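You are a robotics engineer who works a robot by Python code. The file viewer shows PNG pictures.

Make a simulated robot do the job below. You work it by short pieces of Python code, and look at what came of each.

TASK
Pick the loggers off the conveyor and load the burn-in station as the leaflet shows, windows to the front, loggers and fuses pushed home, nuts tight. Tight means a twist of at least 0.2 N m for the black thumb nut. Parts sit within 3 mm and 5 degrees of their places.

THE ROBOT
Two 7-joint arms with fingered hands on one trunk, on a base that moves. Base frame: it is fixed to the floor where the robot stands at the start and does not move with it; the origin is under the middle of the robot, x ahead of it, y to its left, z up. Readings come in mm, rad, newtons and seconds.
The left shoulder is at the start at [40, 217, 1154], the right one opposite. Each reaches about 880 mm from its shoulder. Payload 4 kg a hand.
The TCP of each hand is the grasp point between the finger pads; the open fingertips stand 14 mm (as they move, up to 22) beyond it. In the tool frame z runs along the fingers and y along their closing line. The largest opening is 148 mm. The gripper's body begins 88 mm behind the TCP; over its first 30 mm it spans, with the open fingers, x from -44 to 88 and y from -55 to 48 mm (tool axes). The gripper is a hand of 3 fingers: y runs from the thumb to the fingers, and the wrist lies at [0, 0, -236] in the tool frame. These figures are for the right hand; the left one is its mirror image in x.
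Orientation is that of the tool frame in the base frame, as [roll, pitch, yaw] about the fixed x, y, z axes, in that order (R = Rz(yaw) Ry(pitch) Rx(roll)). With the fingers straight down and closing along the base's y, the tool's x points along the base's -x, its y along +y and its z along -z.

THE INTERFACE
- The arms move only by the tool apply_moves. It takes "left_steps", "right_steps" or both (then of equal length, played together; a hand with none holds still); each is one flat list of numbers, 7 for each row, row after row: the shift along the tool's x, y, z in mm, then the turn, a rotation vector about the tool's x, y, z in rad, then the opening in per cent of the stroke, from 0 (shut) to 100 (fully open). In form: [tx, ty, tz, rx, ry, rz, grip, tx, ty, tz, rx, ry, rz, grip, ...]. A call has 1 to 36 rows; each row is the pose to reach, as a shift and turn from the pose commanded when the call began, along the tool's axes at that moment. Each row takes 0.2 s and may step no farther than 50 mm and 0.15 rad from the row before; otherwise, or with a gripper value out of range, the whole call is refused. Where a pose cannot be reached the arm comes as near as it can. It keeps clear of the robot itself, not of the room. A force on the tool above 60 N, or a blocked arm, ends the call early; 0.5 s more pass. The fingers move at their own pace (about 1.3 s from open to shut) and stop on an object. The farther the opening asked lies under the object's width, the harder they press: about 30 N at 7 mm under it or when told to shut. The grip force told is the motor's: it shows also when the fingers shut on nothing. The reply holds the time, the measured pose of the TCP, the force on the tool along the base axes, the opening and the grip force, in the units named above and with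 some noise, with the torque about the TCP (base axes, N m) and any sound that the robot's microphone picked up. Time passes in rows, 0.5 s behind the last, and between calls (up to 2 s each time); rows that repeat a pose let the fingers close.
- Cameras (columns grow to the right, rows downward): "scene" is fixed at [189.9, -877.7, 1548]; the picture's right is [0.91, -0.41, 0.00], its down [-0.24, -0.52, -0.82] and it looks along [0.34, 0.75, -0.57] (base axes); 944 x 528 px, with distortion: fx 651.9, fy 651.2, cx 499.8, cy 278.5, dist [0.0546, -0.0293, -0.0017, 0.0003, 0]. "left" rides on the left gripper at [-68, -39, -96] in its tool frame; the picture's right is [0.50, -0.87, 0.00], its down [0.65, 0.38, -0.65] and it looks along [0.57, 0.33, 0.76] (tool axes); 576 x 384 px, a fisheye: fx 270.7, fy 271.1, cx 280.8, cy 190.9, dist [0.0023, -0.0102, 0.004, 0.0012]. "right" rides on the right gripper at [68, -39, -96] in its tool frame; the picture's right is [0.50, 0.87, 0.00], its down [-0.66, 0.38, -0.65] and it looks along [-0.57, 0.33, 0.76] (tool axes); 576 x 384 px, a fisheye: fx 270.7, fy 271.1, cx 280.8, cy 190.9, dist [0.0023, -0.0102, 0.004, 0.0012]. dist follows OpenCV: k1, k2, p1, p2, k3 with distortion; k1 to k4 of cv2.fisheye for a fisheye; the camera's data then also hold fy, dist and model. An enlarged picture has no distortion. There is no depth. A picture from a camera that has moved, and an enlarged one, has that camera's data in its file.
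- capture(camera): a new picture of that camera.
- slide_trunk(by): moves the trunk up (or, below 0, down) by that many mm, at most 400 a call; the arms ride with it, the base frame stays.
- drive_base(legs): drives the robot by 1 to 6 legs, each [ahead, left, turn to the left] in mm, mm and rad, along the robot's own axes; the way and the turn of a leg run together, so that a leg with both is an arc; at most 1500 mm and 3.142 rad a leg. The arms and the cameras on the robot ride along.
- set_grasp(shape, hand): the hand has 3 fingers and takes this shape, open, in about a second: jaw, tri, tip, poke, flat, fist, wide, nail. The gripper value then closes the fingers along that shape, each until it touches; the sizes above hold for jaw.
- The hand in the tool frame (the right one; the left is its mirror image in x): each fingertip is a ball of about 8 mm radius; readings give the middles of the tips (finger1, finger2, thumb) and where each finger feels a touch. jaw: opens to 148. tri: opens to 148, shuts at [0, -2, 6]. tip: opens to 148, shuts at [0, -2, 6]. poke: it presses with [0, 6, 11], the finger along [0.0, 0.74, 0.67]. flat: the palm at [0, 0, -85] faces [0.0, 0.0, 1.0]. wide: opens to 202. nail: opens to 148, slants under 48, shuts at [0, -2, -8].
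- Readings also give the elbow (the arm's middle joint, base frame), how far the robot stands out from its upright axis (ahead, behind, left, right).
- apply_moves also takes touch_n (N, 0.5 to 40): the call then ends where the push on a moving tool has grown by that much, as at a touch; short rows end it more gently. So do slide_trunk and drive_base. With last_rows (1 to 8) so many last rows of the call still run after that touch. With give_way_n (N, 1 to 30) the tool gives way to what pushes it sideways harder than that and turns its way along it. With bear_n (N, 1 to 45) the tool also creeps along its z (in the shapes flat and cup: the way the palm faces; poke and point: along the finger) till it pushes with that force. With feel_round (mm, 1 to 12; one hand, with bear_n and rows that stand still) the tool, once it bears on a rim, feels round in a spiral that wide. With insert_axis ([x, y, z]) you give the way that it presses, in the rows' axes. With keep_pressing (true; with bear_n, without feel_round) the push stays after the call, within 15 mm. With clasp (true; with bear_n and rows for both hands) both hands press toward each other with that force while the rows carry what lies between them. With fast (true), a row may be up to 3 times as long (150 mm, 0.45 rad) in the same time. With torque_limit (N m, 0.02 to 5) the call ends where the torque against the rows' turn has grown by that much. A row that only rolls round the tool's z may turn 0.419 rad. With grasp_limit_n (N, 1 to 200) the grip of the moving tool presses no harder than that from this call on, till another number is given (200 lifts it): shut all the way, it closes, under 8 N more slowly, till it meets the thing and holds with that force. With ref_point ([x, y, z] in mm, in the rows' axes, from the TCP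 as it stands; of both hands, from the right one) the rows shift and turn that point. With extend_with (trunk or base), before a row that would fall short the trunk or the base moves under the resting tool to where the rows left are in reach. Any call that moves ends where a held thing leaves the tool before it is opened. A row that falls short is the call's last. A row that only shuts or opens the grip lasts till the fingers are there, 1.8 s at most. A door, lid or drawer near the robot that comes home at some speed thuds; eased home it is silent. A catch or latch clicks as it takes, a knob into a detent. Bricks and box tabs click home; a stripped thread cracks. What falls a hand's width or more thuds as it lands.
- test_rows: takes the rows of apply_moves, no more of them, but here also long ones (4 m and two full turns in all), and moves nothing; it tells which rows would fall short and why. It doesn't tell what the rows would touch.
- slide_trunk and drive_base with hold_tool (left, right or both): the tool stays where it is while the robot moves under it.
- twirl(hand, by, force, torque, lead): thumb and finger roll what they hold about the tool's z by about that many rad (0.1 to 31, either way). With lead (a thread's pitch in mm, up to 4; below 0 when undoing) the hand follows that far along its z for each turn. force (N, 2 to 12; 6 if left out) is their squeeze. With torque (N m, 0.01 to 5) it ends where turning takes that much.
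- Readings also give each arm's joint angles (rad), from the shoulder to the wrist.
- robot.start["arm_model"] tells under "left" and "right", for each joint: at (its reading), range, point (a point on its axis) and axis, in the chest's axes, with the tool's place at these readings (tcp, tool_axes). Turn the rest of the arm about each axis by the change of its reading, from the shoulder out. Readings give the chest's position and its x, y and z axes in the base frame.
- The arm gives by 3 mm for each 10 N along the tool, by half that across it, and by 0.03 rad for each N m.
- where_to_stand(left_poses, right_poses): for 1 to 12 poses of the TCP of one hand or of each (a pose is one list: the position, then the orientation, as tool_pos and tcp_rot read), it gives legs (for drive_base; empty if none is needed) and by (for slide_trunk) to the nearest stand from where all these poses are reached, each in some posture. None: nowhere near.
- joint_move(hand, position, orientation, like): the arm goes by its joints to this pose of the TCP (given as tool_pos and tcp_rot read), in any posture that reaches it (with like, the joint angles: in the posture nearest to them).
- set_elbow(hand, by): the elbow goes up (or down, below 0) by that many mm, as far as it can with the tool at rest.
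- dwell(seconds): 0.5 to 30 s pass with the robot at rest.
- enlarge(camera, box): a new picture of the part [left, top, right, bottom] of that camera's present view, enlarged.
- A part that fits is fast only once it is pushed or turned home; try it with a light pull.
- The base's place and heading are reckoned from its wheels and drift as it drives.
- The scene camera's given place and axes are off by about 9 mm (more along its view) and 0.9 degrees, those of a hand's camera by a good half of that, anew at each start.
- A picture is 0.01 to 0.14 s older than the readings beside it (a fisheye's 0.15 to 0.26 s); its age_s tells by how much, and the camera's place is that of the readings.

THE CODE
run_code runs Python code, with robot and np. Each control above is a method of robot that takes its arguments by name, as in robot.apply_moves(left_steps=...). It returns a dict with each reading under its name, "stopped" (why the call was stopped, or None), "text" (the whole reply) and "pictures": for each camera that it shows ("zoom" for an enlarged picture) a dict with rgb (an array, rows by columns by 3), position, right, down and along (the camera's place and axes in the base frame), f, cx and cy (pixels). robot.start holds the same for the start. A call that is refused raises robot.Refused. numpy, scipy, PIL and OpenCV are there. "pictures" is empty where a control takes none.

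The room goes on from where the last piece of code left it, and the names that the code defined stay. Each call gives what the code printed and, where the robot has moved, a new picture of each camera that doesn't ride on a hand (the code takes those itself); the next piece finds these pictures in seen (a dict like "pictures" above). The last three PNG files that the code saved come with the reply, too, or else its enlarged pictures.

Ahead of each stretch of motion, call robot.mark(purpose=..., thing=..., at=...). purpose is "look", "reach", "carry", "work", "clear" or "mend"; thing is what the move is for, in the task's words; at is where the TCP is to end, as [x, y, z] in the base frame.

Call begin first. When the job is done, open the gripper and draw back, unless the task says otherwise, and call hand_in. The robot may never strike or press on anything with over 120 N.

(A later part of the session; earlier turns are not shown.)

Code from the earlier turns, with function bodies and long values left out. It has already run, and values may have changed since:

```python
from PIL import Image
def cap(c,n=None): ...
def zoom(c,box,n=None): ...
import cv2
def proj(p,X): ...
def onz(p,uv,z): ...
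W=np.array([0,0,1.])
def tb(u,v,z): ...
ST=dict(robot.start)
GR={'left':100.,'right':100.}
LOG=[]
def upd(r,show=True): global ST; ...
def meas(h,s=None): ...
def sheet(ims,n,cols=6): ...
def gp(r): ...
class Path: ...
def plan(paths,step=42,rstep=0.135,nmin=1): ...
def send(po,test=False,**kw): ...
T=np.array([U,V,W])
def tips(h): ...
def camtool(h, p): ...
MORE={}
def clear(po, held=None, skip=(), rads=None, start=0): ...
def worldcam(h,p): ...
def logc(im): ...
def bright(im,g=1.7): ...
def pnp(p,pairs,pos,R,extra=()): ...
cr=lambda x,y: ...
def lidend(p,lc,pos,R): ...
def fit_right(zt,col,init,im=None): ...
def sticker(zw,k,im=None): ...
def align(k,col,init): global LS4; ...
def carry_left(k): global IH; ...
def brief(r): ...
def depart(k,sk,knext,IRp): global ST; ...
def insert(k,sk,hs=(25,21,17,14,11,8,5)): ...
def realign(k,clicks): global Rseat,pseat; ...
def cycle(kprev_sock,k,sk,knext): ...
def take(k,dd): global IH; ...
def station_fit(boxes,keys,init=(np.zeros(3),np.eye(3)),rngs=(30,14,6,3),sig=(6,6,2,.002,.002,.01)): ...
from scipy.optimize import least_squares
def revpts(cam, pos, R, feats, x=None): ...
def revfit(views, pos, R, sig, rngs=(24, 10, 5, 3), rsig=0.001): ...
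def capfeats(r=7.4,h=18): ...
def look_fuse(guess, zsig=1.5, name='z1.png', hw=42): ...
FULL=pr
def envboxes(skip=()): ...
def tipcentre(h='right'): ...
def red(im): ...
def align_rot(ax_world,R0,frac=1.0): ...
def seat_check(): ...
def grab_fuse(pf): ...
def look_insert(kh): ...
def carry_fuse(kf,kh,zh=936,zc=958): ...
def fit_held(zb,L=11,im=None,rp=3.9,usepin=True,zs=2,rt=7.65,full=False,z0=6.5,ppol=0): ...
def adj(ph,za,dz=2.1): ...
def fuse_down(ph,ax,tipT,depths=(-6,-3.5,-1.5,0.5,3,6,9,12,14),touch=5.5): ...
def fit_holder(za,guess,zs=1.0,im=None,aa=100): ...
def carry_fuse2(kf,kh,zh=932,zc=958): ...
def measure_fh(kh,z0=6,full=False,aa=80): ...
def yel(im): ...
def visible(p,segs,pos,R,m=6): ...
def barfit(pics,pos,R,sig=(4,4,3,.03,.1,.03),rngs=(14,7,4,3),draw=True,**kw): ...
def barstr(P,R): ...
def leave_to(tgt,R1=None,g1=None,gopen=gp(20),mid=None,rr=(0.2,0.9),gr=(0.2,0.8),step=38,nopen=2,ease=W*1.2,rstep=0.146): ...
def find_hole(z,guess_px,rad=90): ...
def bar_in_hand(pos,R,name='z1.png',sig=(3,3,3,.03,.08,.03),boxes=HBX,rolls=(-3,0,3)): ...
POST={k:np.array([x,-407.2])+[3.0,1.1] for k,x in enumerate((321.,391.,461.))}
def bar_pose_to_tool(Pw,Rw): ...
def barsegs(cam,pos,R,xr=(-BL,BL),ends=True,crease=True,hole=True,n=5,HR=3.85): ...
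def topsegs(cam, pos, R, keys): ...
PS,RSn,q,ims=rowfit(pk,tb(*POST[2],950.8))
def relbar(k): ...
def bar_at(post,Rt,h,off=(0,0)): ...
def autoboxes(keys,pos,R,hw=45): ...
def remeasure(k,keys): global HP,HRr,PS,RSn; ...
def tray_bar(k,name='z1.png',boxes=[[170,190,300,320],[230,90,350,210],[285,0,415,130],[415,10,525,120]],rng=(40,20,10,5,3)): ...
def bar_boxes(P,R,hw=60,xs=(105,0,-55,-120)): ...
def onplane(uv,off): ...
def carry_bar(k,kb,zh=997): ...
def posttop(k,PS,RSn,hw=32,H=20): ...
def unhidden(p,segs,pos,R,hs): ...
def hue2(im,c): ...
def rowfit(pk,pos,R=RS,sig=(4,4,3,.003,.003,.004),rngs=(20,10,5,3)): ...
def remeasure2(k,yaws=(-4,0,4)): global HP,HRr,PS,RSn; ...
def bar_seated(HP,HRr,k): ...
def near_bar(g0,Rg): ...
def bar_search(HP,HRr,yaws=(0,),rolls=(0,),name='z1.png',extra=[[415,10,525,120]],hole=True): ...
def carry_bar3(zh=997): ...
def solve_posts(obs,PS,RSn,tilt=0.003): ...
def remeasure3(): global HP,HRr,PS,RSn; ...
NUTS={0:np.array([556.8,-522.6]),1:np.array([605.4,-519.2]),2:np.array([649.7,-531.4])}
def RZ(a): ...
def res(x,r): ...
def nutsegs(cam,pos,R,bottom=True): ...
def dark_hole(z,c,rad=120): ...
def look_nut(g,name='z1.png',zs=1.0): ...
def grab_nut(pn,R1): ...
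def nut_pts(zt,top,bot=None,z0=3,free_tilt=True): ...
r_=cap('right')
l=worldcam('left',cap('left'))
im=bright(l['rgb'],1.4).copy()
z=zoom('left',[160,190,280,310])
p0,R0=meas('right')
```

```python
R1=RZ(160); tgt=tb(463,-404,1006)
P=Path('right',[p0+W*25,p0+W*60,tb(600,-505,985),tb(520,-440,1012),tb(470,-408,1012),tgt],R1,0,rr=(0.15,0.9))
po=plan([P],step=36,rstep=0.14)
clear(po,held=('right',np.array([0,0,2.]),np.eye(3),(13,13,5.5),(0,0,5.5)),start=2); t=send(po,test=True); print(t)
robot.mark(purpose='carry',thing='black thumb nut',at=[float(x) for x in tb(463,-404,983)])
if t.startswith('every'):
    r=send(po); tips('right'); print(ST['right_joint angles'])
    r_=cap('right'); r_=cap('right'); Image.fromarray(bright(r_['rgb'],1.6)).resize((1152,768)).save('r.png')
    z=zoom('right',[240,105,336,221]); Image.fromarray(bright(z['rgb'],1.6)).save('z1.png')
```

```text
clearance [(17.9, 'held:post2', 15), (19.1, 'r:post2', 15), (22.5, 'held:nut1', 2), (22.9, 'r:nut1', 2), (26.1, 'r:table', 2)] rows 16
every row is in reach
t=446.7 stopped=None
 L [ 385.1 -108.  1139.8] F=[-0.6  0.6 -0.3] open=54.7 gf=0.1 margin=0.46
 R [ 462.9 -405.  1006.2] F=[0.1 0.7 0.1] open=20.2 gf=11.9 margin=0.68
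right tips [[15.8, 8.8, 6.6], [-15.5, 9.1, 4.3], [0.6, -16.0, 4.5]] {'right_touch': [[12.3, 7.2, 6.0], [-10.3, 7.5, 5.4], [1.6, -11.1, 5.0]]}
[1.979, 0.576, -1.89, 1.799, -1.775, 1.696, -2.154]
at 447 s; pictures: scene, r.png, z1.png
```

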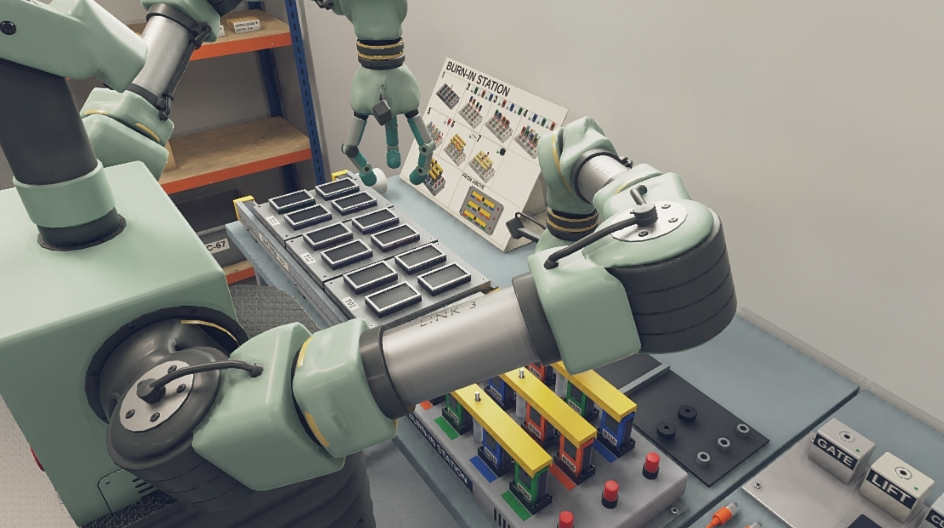

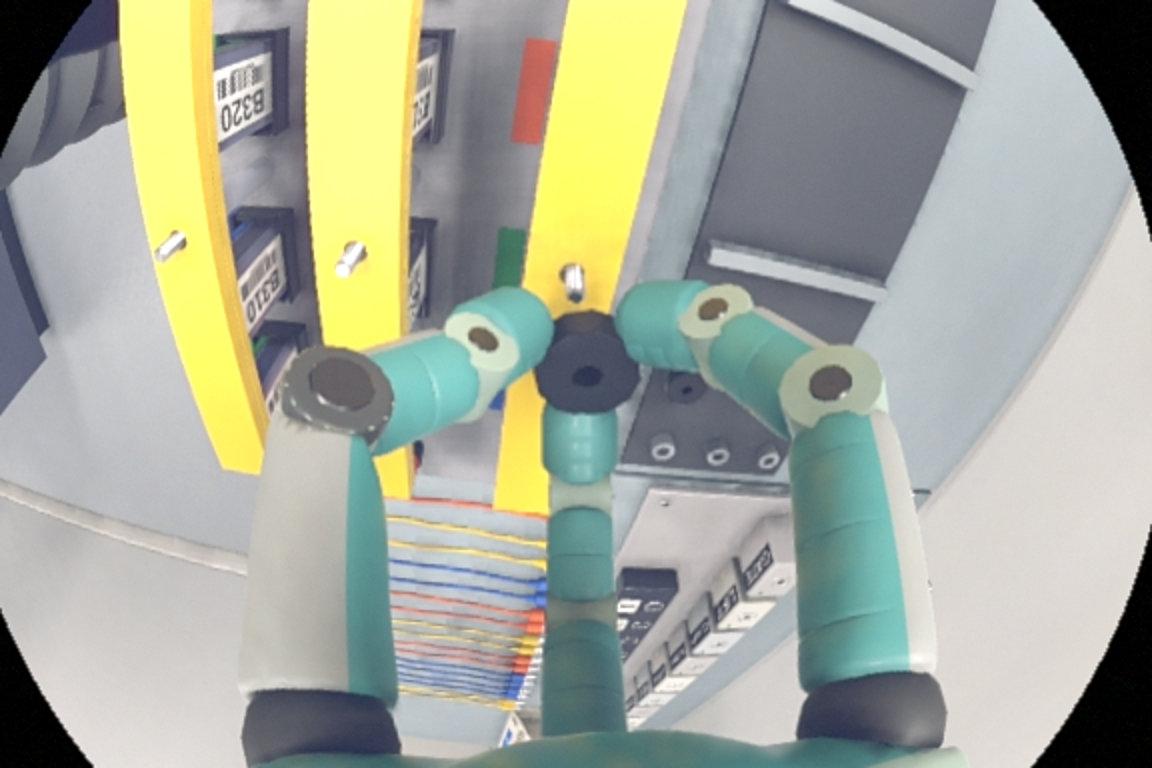

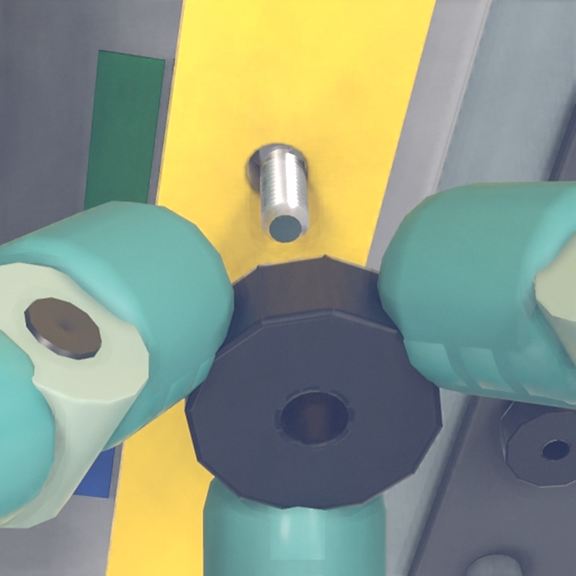

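```python
PSg=tb(463,-404,950); obs=[]; ims=[]
for k in range(3):
    X,im,o=posttop(k,PSg,RSn,hw=32); obs.append((k,o)); ims.append(im)
sheet(ims,'z2.png',3)
PS2,RS2,res=solve_posts(obs,PSg,RSn); print(T@PS2,res, T@(PS2+RS2@[0,0,20]))
zt=camtool('right',zoom('right',[250,140,330,220])); Image.fromarray(bright(zt['rgb'],2.6)).resize((1152,1152),Image.BICUBIC).save('z1.png'); print(zt['rgb'].shape)
print(tipcentre())
```

```text
post 0 tip rel. model [ 3.46 -0.32  0.  ] score 4.4
post 1 tip rel. model [-0.3  -3.74  0.  ] score 10.1
post 2 tip rel. model [-0.03 -3.66  0.  ] score 6.8
[ 463.24 -407.84  950.2 ] [ 1.52 -6.98 -0.58 -5.34  8.9   6.36 -8.83 -2.85  3.14] [ 462.82 -407.84  970.2 ]
(576, 576, 3)
(array([0.08, 1.38]), np.float64(17.386205571399522))
at 447 s; pictures: z2.png, z1.png
```

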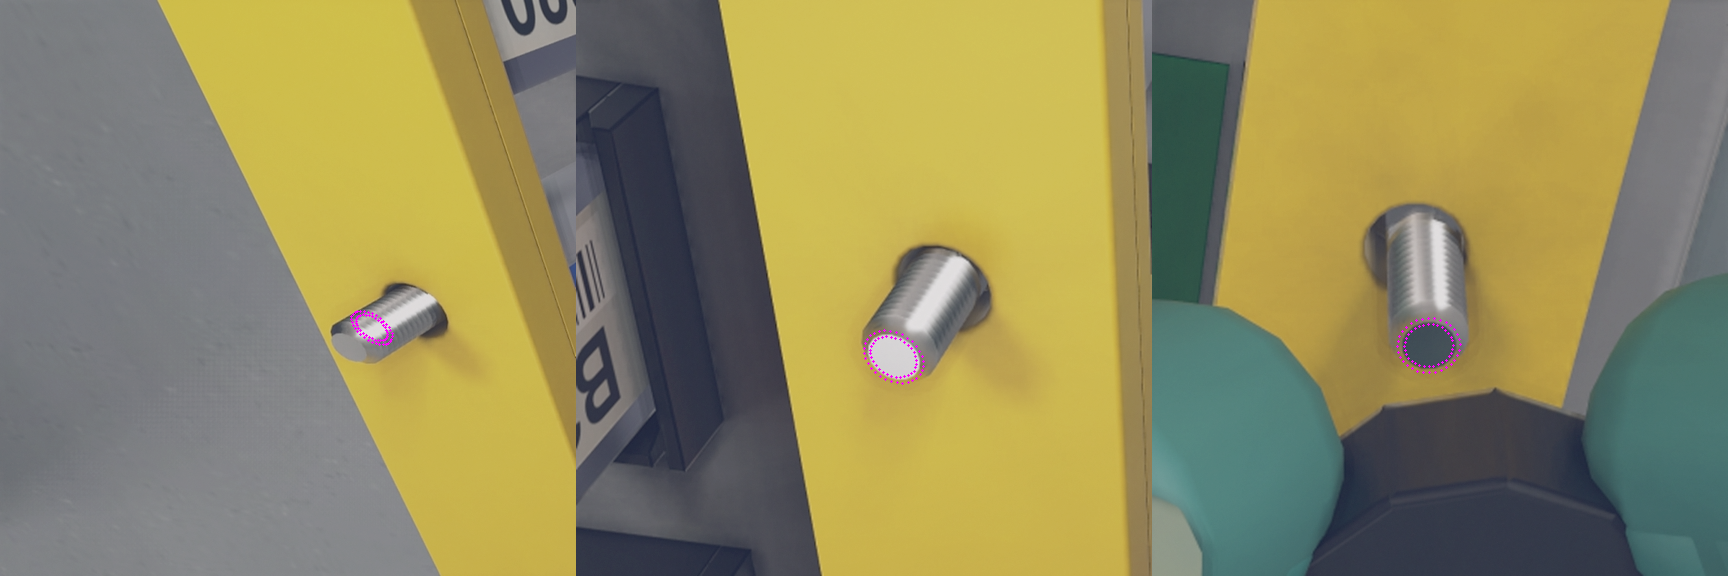

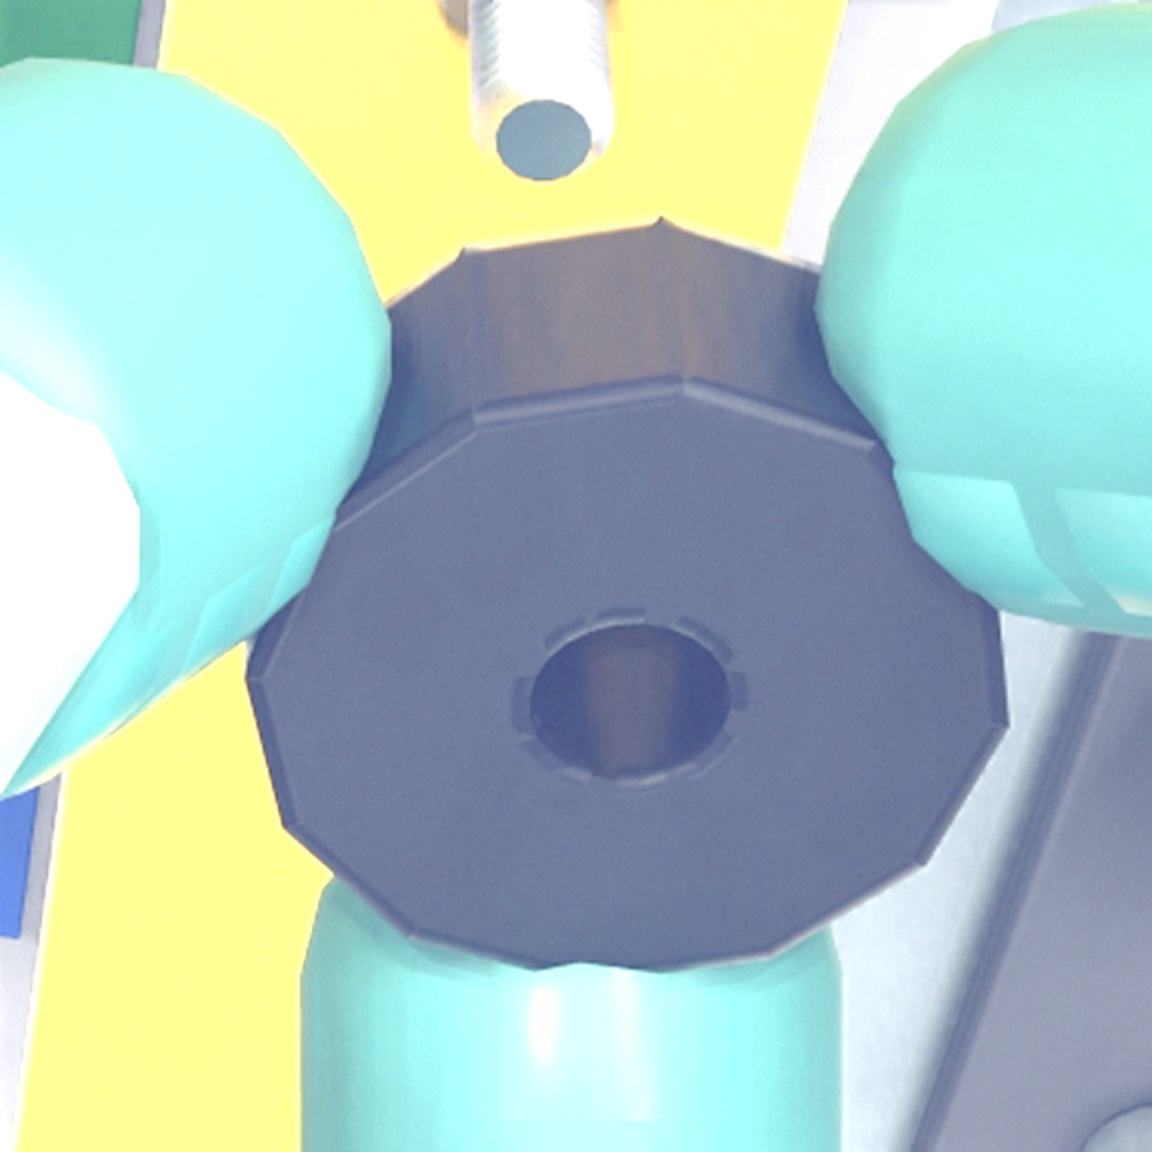

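```python
obs[0]=(0,(obs[0][1][0],np.array([349.5,346.5])))
PS2,RS2,res=solve_posts(obs,PSg,RSn); print(T@PS2,res, T@(PS2+RS2@[0,0,20]))
nan=np.nan
top=np.array([(475,420),(683,382),(876,443),(nan,nan),(1008,725),(927,864),(772,953),(nan,nan),(412,936),(287,826),(249,678),(nan,nan)])/2-0.25
bot={0:np.array([464,249])/2-.25,1:np.array([661,218])/2-.25}
p,R=meas('right')
tipw=PS2+RS2@[0,0,20]; print('post tip in tool',R.T@(tipw-p),'post axis in tool',np.degrees((R.T@-RS2[:,2])[:2]), 'W',np.degrees((R.T@-W)[:2]))
for NR in (13.0,13.45):
    nc,na=nut_pts(zt,top,bot)
    nc_,na_=nut_pts(zt,top,None)
    nb=nc+na*10.25; print('  NR',NR,'bottom centre tool',nb,'uvz',T@(p+R@nb),' needed move',T@(tipw-(p+R@nb)))
NR=13.0
```

```text
[ 462.93 -407.39  950.49] [-0.    0.01  0.18 -0.1   0.4   0.13 -0.53 -0.06  0.26] [ 462.93 -407.39  970.49]
post tip in tool [-2.26  0.9  35.71] post axis in tool [-0.12  0.09] W [-0.11  0.09]
nut top in tool [-0.96  2.64 -0.64] axis [-1.38 -0.4 ] rms 0.6
nut top in tool [-1.04  2.7  -0.52] axis [-1.4  -0.25] rms 0.6
  NR 13.0 bottom centre tool [-1.2   2.56  9.61] uvz [ 464.87 -407.02  996.59]  needed move [ -1.94  -0.37 -26.1 ]
nut top in tool [-3.07  4.08  2.39] axis [-1.1  -0.56] rms 0.9
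nut top in tool [-3.44  4.35  2.9 ] axis [-1.4  -0.25] rms 0.6
  NR 13.45 bottom centre tool [-3.26  3.98 12.64] uvz [ 465.5  -409.43  993.54]  needed move [ -2.57   2.04 -23.06]
at 447 s; pictures: none, as the robot has not moved
```

```python
print(NUTS)
fw=worldcam('right',dict(FULL))
for k in (0,1):
    print(k,proj(fw,NUTS[k] if np.array(NUTS[k]).shape==(3,) else tb(*NUTS[k],861)))
c=np.array([343,193]); zn=worldcam('right',zoom('right',[c[0]-20,c[1]-20,c[0]+20,c[1]+20])); Image.fromarray(bright(zn['rgb'],2.4)).resize((1152,1152),Image.BICUBIC).save('z1.png'); print(zn['rgb'].shape,zn['f'])
```

```text
{0: array([ 556.8, -522.6]), 1: array([ 605.4, -519.2]), 2: array([ 649.7, -531.4])}
0 [[343.26 192.99]]
1 [[379.14 195.8 ]]
(576, 576, 3) 2148.7
at 447 s; pictures: z1.png
```

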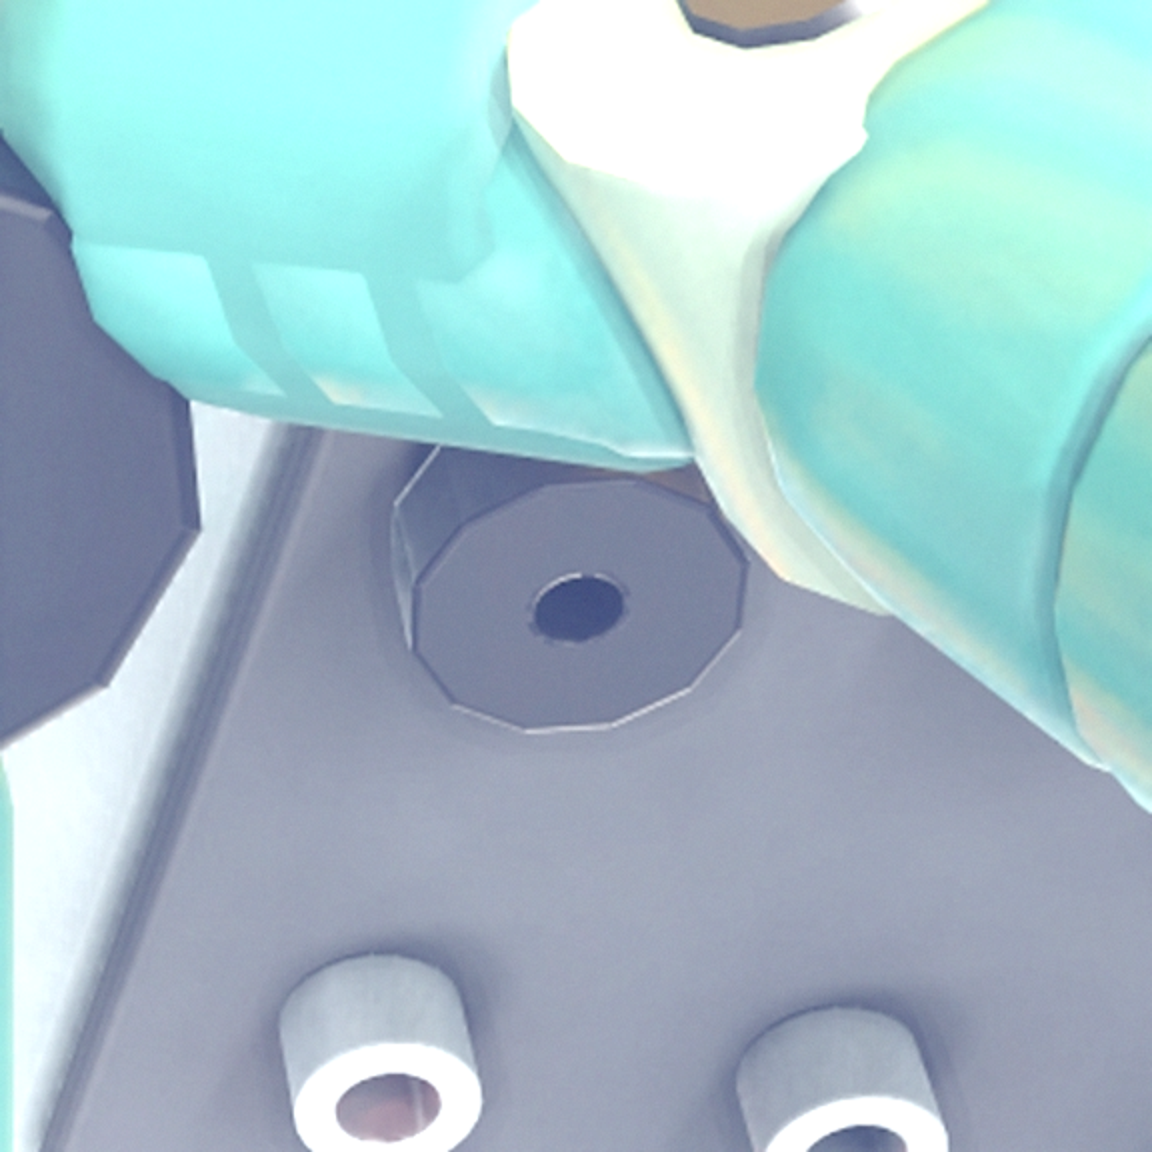

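```python
tv=np.array([(547,483),(638,478),(714,505),(749,562),(742,629),(692,690),(613,727),(526,733),(452,706),(412,651),(414,584),(466,522)])/2-0.25
for zz_ in (857.5,861):
    Pw=np.array([onz(zn,x,zz_-0.4) for x in tv]); c=Pw.mean(0); print(zz_,'centre',T@c,'R',np.linalg.norm(Pw-c,axis=1).mean(),np.round(np.linalg.norm(Pw-c,axis=1),1))
```

```text
857.5 centre [ 560.18 -528.89  857.1 ] R 13.304453506670235 [13.3 13.2 13.4 13.1 13.1 13.4 13.4 13.5 13.4 13.2 13.4 13.3]
861 centre [ 558.54 -526.03  860.6 ] R 13.116971080875496 [13.1 13.  13.2 12.9 12.9 13.2 13.3 13.3 13.2 13.  13.2 13.1]
at 447 s; pictures: none, as the robot has not moved
```

```python
NR=13.1
nc,na=nut_pts(zt,top,bot); NB=nc+na*10.25
p,R=meas('right'); d=tipw-(p+R@NB); print(T@d)
lat=d-W*(d@W); dz=d@W+3.5
r=send({'right':[(p+lat*a+W*dz*b,R,0) for a,b in((.6,.15),(1,.5),(1,.85),(1,1))]})
def posts_now(ks,PSg,RSg,man={},hw=32):
    obs=[];ims=[]
    for k in ks:
        X,im,o=posttop(k,PSg,RSg,hw=hw); obs.append((k,o)); ims.append(im)
    return obs,ims
cap('right')
obs,ims=posts_now((0,1),PS2,RS2)
zt2=camtool('right',zoom('right',[250,140,330,220])); ims.append(bright(zt2['rgb'],2.0)); sheet(ims,'z2.png',3)
```

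```text
nut top in tool [-1.43  2.96  0.03] axis [-1.31 -0.44] rms 0.7
[ -2.08   0.17 -25.43]
t=448.0 stopped=None
 L [ 385.  -108.  1139.8] F=[-1.1 -0.1  0. ] open=54.7 gf=0.1 margin=0.46
 R [ 460.4 -405.7  985. ] F=[0.4 0.5 0.9] open=20.3 gf=12.1 margin=0.67
post 0 tip rel. model [ 0.27 -0.03  0.  ] score 6.1
post 1 tip rel. model [ 0.09 -0.07  0.  ] score 8.9
at 448 s; pictures: scene, z2.png
```

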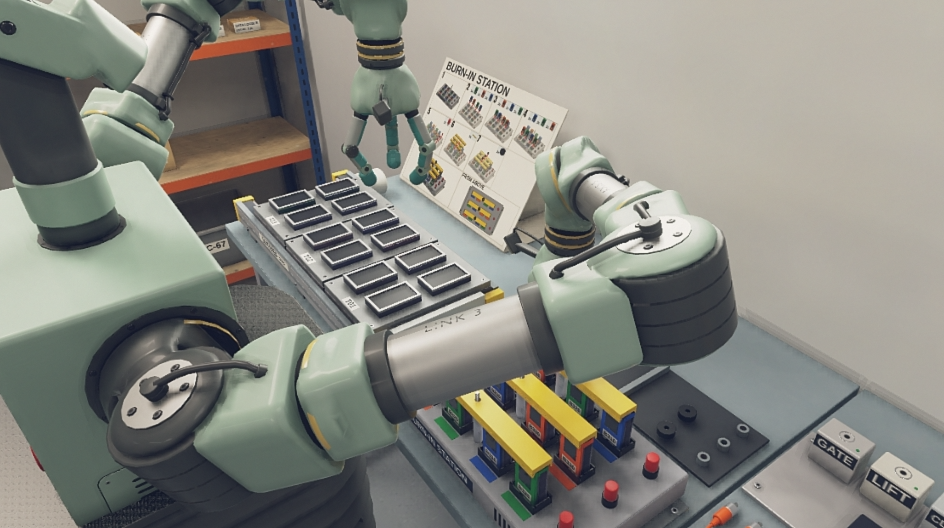

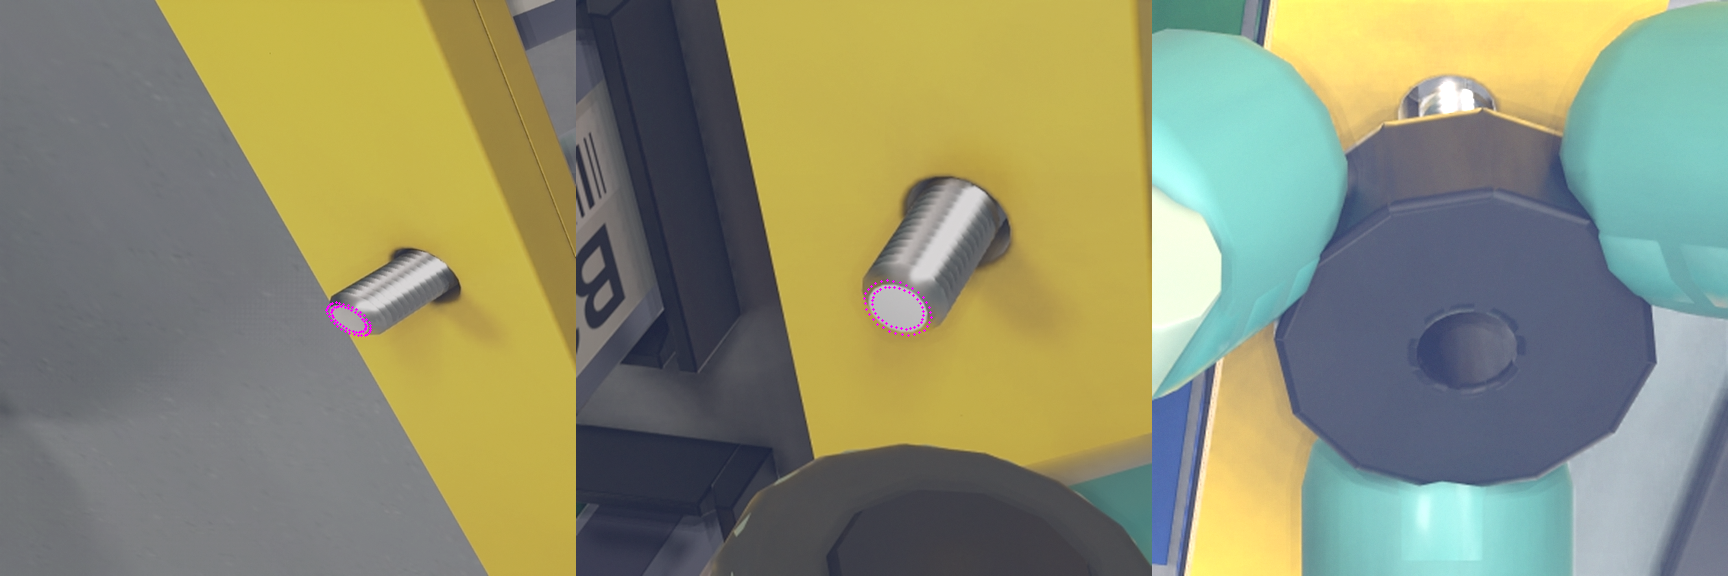

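```python
def solve_fixed(obs,PS,RS_,prior=1.5):
    def res(x):
        return np.concatenate([x/prior]+[(proj(z,PS+x+RS_@[(k-2)*70,0,20])[0]-b)/1.0 for k,(z,b) in obs])
    s=least_squares(res,np.zeros(3)); return PS+s.x,s.fun
PS3,res=solve_fixed(obs,PS2,RS2); print(T@(PS3-PS2),res)
p,R=meas('right'); tipw=PS3+RS2@[0,0,20]; d=tipw-(p+R@NB); print('needed',T@d); tips('right'); print(tipcentre())
```

```text
[-0.01 -0.23 -0.24] [ 0.03 -0.15 -0.16 -0.06  0.21  0.04 -0.12]
needed [ 0.41  0.64 -4.47]
right tips [[15.8, 8.8, 6.6], [-15.5, 9.1, 4.3], [0.6, -16.0, 4.5]] {'right_touch': [[11.9, 6.5, 6.5], [-9.9, 8.1, 5.3], [1.7, -10.7, 4.3]]}
(array([0.08, 1.38]), np.float64(17.386205571399522))
at 448 s; pictures: none, as the robot has not moved
```

```python
lat=d-W*(d@W); zt0=p[2]+d@W
r=send({'right':[(p+lat+W*dz,R,0) for dz in(-1.5,-3.2,-4.6,-6,-7.4,-8.8,-10)]},touch_n=3)
p1,R1_=meas('right'); print('sunk below tip level',zt0-p1[2]); tips('right')
cap('right'); zt2=camtool('right',zoom('right',[250,140,330,220])); obs,ims=posts_now((0,1),PS3,RS2); ims.append(bright(zt2['rgb'],2.0)); sheet(ims,'z2.png',3)
PS4,res=solve_fixed(obs,PS3,RS2); print('needed',T@(PS4+RS2@[0,0,20]-(p1+R1_@NB)),res)
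```

```text
t=450.2 stopped=stopped in row 7 (right hand): the force on the tool changed by as much as was asked; the commanded pose now lies on the row's line, as far along as the tool got
 L [ 384.8 -108.4 1139.9] F=[ 0.1  0.2 -0.6] open=54.7 gf=0.0 margin=0.46
 R [ 462.7 -405.3  976.5] F=[ 1.2 -2.   1.2] open=20.7 gf=12.2 margin=0.66
sunk below tip level 4.0286172269354665
right tips [[15.5, 9.4, 4.7], [-16.0, 9.5, 4.6], [0.6, -16.0, 4.5]] {'right_touch': [[10.6, 7.5, 4.8], [-10.4, 8.2, 4.7], [0.8, -11.5, 5.4]]}
post 0 tip rel. model [ 0.77 -0.38  0.  ] score 7.9
post 1 tip rel. model [ 1.32 -0.25  0.  ] score 7.2
needed [-0.29  0.49  4.73] [ 1.03  0.41  0.47  0.2  -0.6  -0.16  0.32]
at 450 s; pictures: scene, z2.png
```

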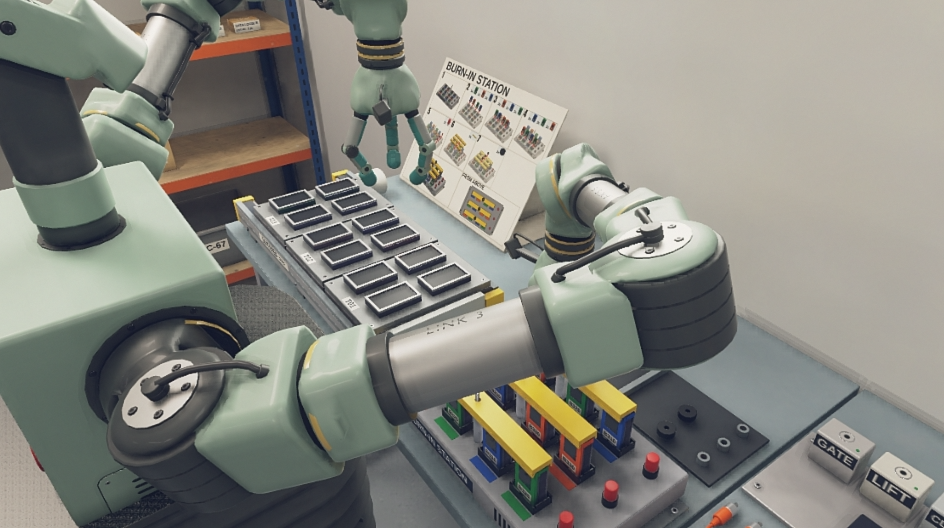

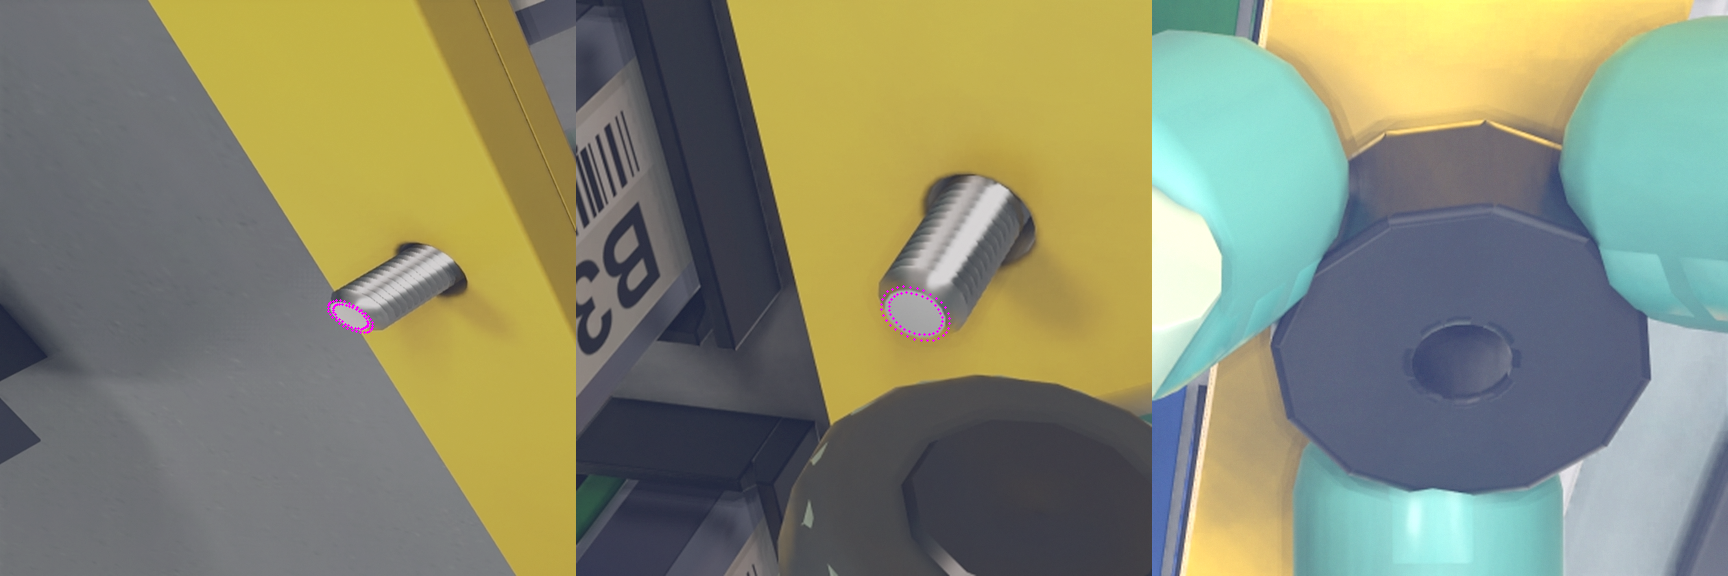

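```python
robot.mark(purpose='work',thing='black thumb nut',at=[float(x) for x in p1-W*8])
pA=p1.copy()
r=upd(robot.twirl(hand='right',by=12.6,force=6,torque=0.3,lead=1.0),False); brief(r); tips('right'); print(ST['right_joint angles'],ST['right_ft_torque'])
cap('right'); zt2=camtool('right',zoom('right',[250,140,330,220])); obs,ims=posts_now((0,1),PS4,RS2); ims.append(bright(zt2['rgb'],2.0)); sheet(ims,'z2.png',3)
Image.fromarray(bright(zt2['rgb'],2.6)).resize((1152,1152),Image.BICUBIC).save('z1.png')
```

```text
t=490.2 stopped=None
 L [ 385.  -108.  1139.9] F=[-0.7 -0.8 -0.1] open=54.7 gf=0.1 margin=0.46
 R [ 464.8 -405.1  973.5] F=[ 0.7  0.1 -0.7] open=30.7 gf=0.0 margin=0.70
  >> left_mean force: [-0.15, -0.16, 0.02]
  >> right_mean force: [-0.11, -0.3, -0.02]
  >> fingers rolled: 12.601
  >> strokes: 5
right tips [[19.5, 12.5, 5.5], [-19.5, 11.9, 7.0], [0.4, -23.2, 5.3]] {'right_touch': [[10.6, 7.5, 4.8], [-10.4, 8.2, 4.7], [0.8, -11.5, 5.4]]}
[1.745, 0.602, -1.651, 1.81, -2.044, 1.908, 0.981] [-0.01, 0.01, 0.0]
post 0 tip rel. model [1.09 2.54 0.  ] score 5.1
post 1 tip rel. model [3.42 1.   0.  ] score 1.4
at 490 s; pictures: scene, z2.png, z1.png
```

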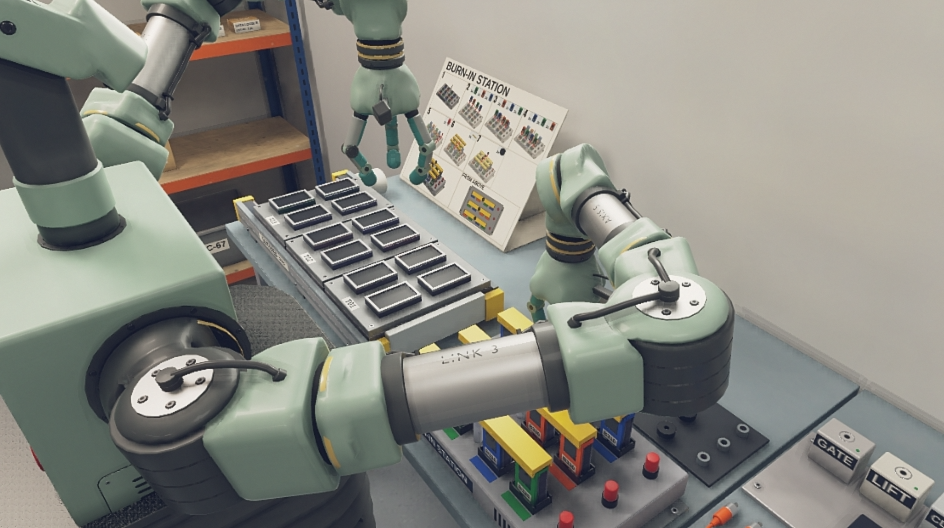

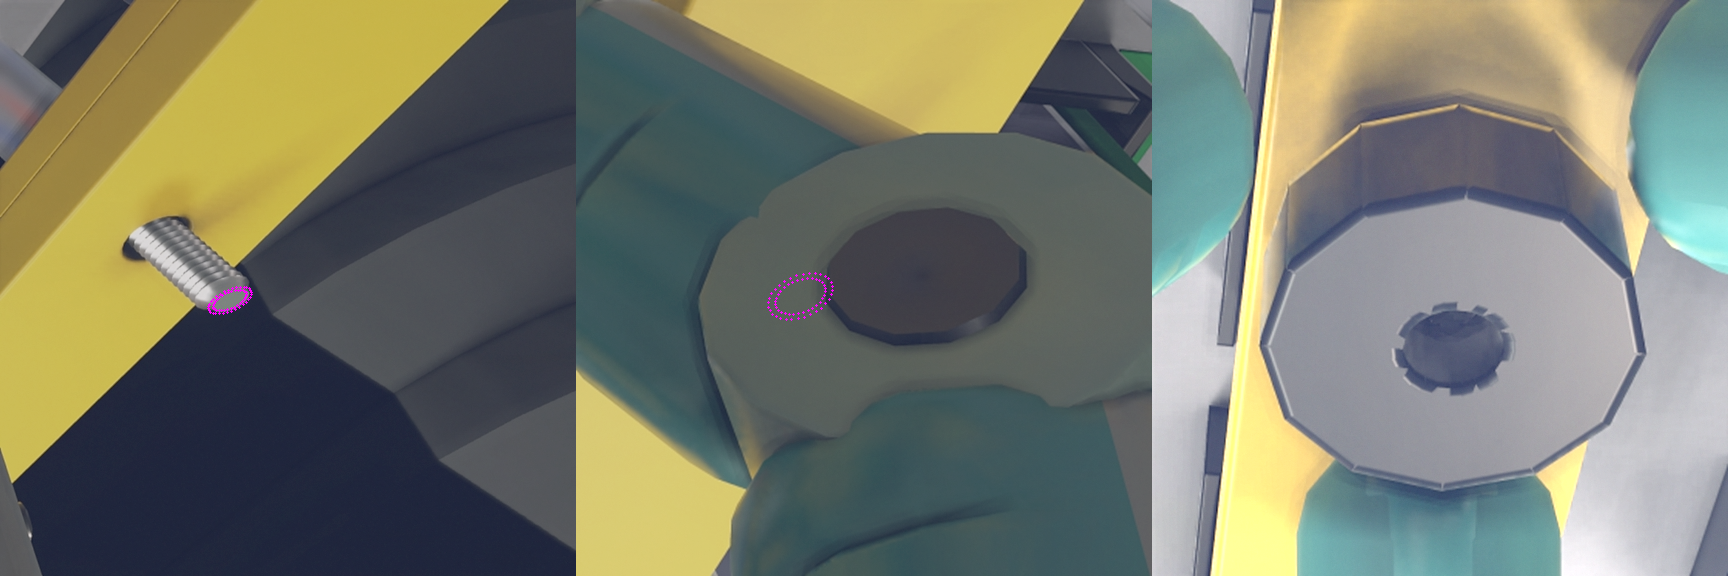

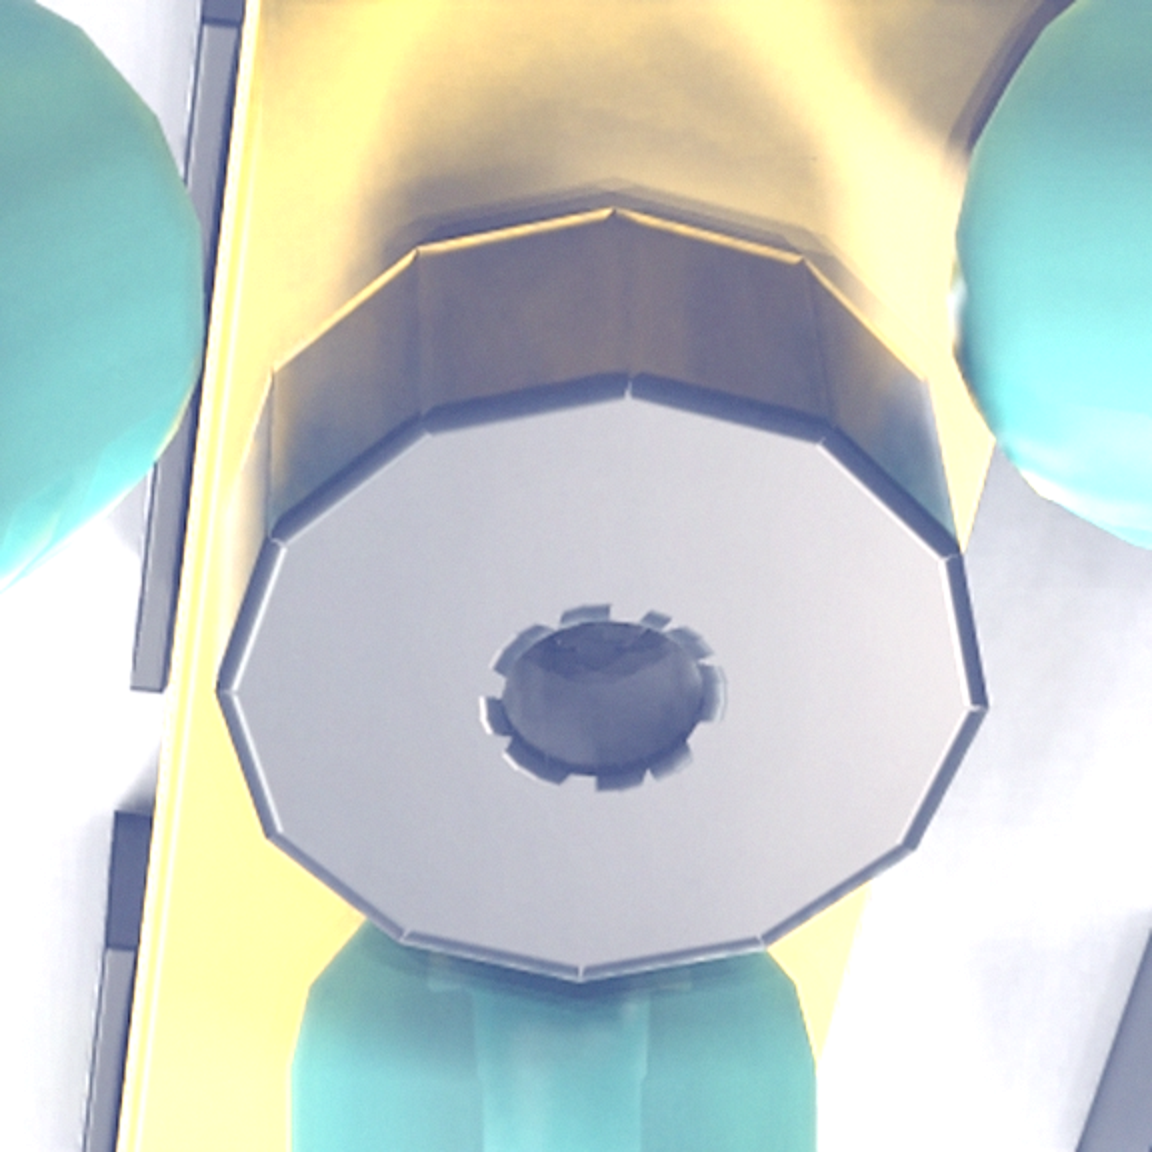

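```python
top=np.array([(423,420),(630,381),(830,430),(960,555),(988,708),(917,848),(765,947),(581,982),(403,943),(268,837),(217,690),(272,538)])/2-0.25
bot={0:np.array([417,250])/2-.25,1:np.array([615,209])/2-.25,2:np.array([805,259])/2-.25,11:np.array([272,373])/2-.25}
nc2,na2=nut_pts(zt2,top,bot); p,R=meas('right'); print('nut top uvz',T@(p+R@nc2),'post tip',T@(PS4+RS2@[0,0,20]))
for k in LOG[-1]: 
    if k not in('text',) and not k.startswith(('left','chest')): print(k,LOG[-1][k])
r_=cap('right'); Image.fromarray(bright(r_['rgb'],1.6)).resize((1152,768)).save('r.png')
```

```text
nut top in tool [-1.29  1.73 -0.73] axis [-0.99 -0.16] rms 1.0
nut top uvz [ 463.66 -403.3   974.21] post tip [ 464.56 -407.34  970.94]
stopped None
time_s 490.2
right_tool_pos [538.4, -300.5, 973.5]
right_tcp_rot [3.141, -0.014, -1.742]
right_ft_force [0.7, 0.3, -0.7]
right_mean force [-0.11, -0.3, -0.02]
right_ft_torque [-0.01, 0.01, 0.0]
right_opening 30.7
right_gripper_force 0.0
right_shape tip
right_fingertips [[19.5, 12.5, 5.5], [-19.5, 11.9, 7.0], [0.4, -23.2, 5.3]]
right_joint angles [1.745, 0.602, -1.651, 1.81, -2.044, 1.908, 0.981]
right_elbow [464.2, -567.9, 1211.9]
trunk travel left (down, up) [-330.0, 176.0]
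robot x, y, heading [31.0, -263.8, 0.221]
stands out [551.0, 276.0, 465.0, 463.0]
fingers rolled 12.601
strokes 5
at 490 s; pictures: r.png
```

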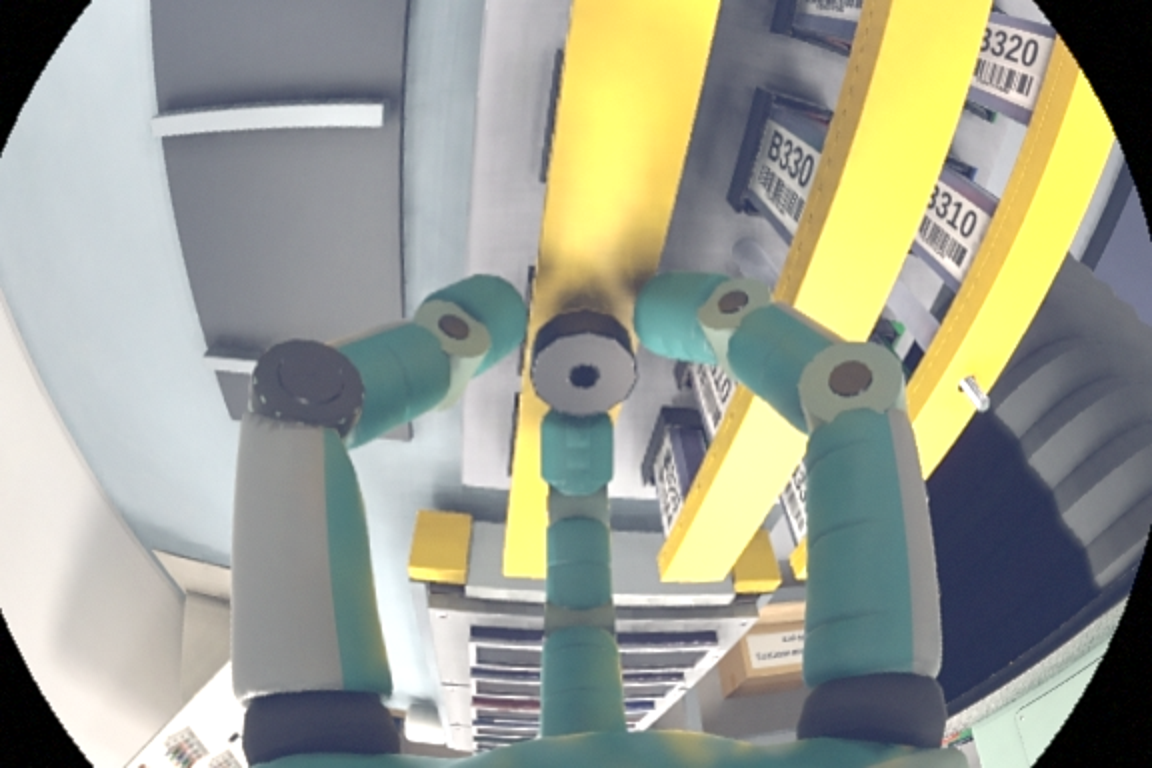

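```python
GO=gp(23)
def ramp(a):
    n=int(np.ceil(abs(a)/0.415+0.7)); w=np.ones(n); w[0]=w[-1]=0.65 if n>2 else 1
    return np.cumsum(w)/w.sum()*a
def stroke(lead,lo=-2.65,hi=2.65,tl=0.1,lim=8,back=True,dxy=None):
    q7=ST['right_joint angles'][6]; st=[]; a0=0; sh=np.zeros(3); holding=ST['right_gripper_force']>2
    if dxy is not None: sh=meas('right')[1].T@dxy
    if back:
        if holding: st.append([0,0,0,0,0,0,GO])
        A=ramp(lo-q7)
        for i,a in enumerate(A): st.append(list(sh*min(1,(i+1)/len(A)))+[0,0,a,GO])
        a0=lo-q7; q7=lo
    if back or not holding: st.append(list(sh)+[0,0,a0,0])
    for a in ramp(hi-q7): st.append([sh[0],sh[1],sh[2]+lead*a/(2*np.pi),0,0,a0+a,0])
    t0=ST['time_s']
    r=upd(robot.apply_moves(right_steps=[float(x) for s in st for x in s],torque_limit=tl,grasp_limit_n=lim),False); GR['right']=0
    print('rows',len(st),'dt %.1f'%(r['time_s']-t0),'q',ST['right_joint angles'],'torque',ST['right_ft_torque']); brief(r); return r
r=stroke(1.0); tips('right')
cap('right'); zt2=camtool('right',zoom('right',[250,140,330,220])); Image.fromarray(bright(zt2['rgb'],2.2)).resize((1152,1152),Image.BICUBIC).save('z1.png')
```

```text
rows 25 dt 6.2 q [1.604, 0.599, -1.45, 1.808, -2.234, 2.119, 2.55] torque [0.05, 0.01, 0.03]
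t=496.4 stopped=None
 L [ 385.  -107.7 1139.8] F=[ 0.7 -0.  -0.8] open=54.7 gf=0.1 margin=0.46
 R [ 462.1 -404.   972.4] F=[-2.9  0.9  0.5] open=20.9 gf=7.6 margin=0.45
right tips [[14.5, 9.6, 6.4], [-16.3, 8.9, 6.2], [0.4, -18.0, 6.3]] {'right_touch': [[9.7, 5.3, 6.0], [-11.9, 5.4, 6.6], [0.8, -13.8, 5.6]]}
at 496 s; pictures: scene, z1.png
```

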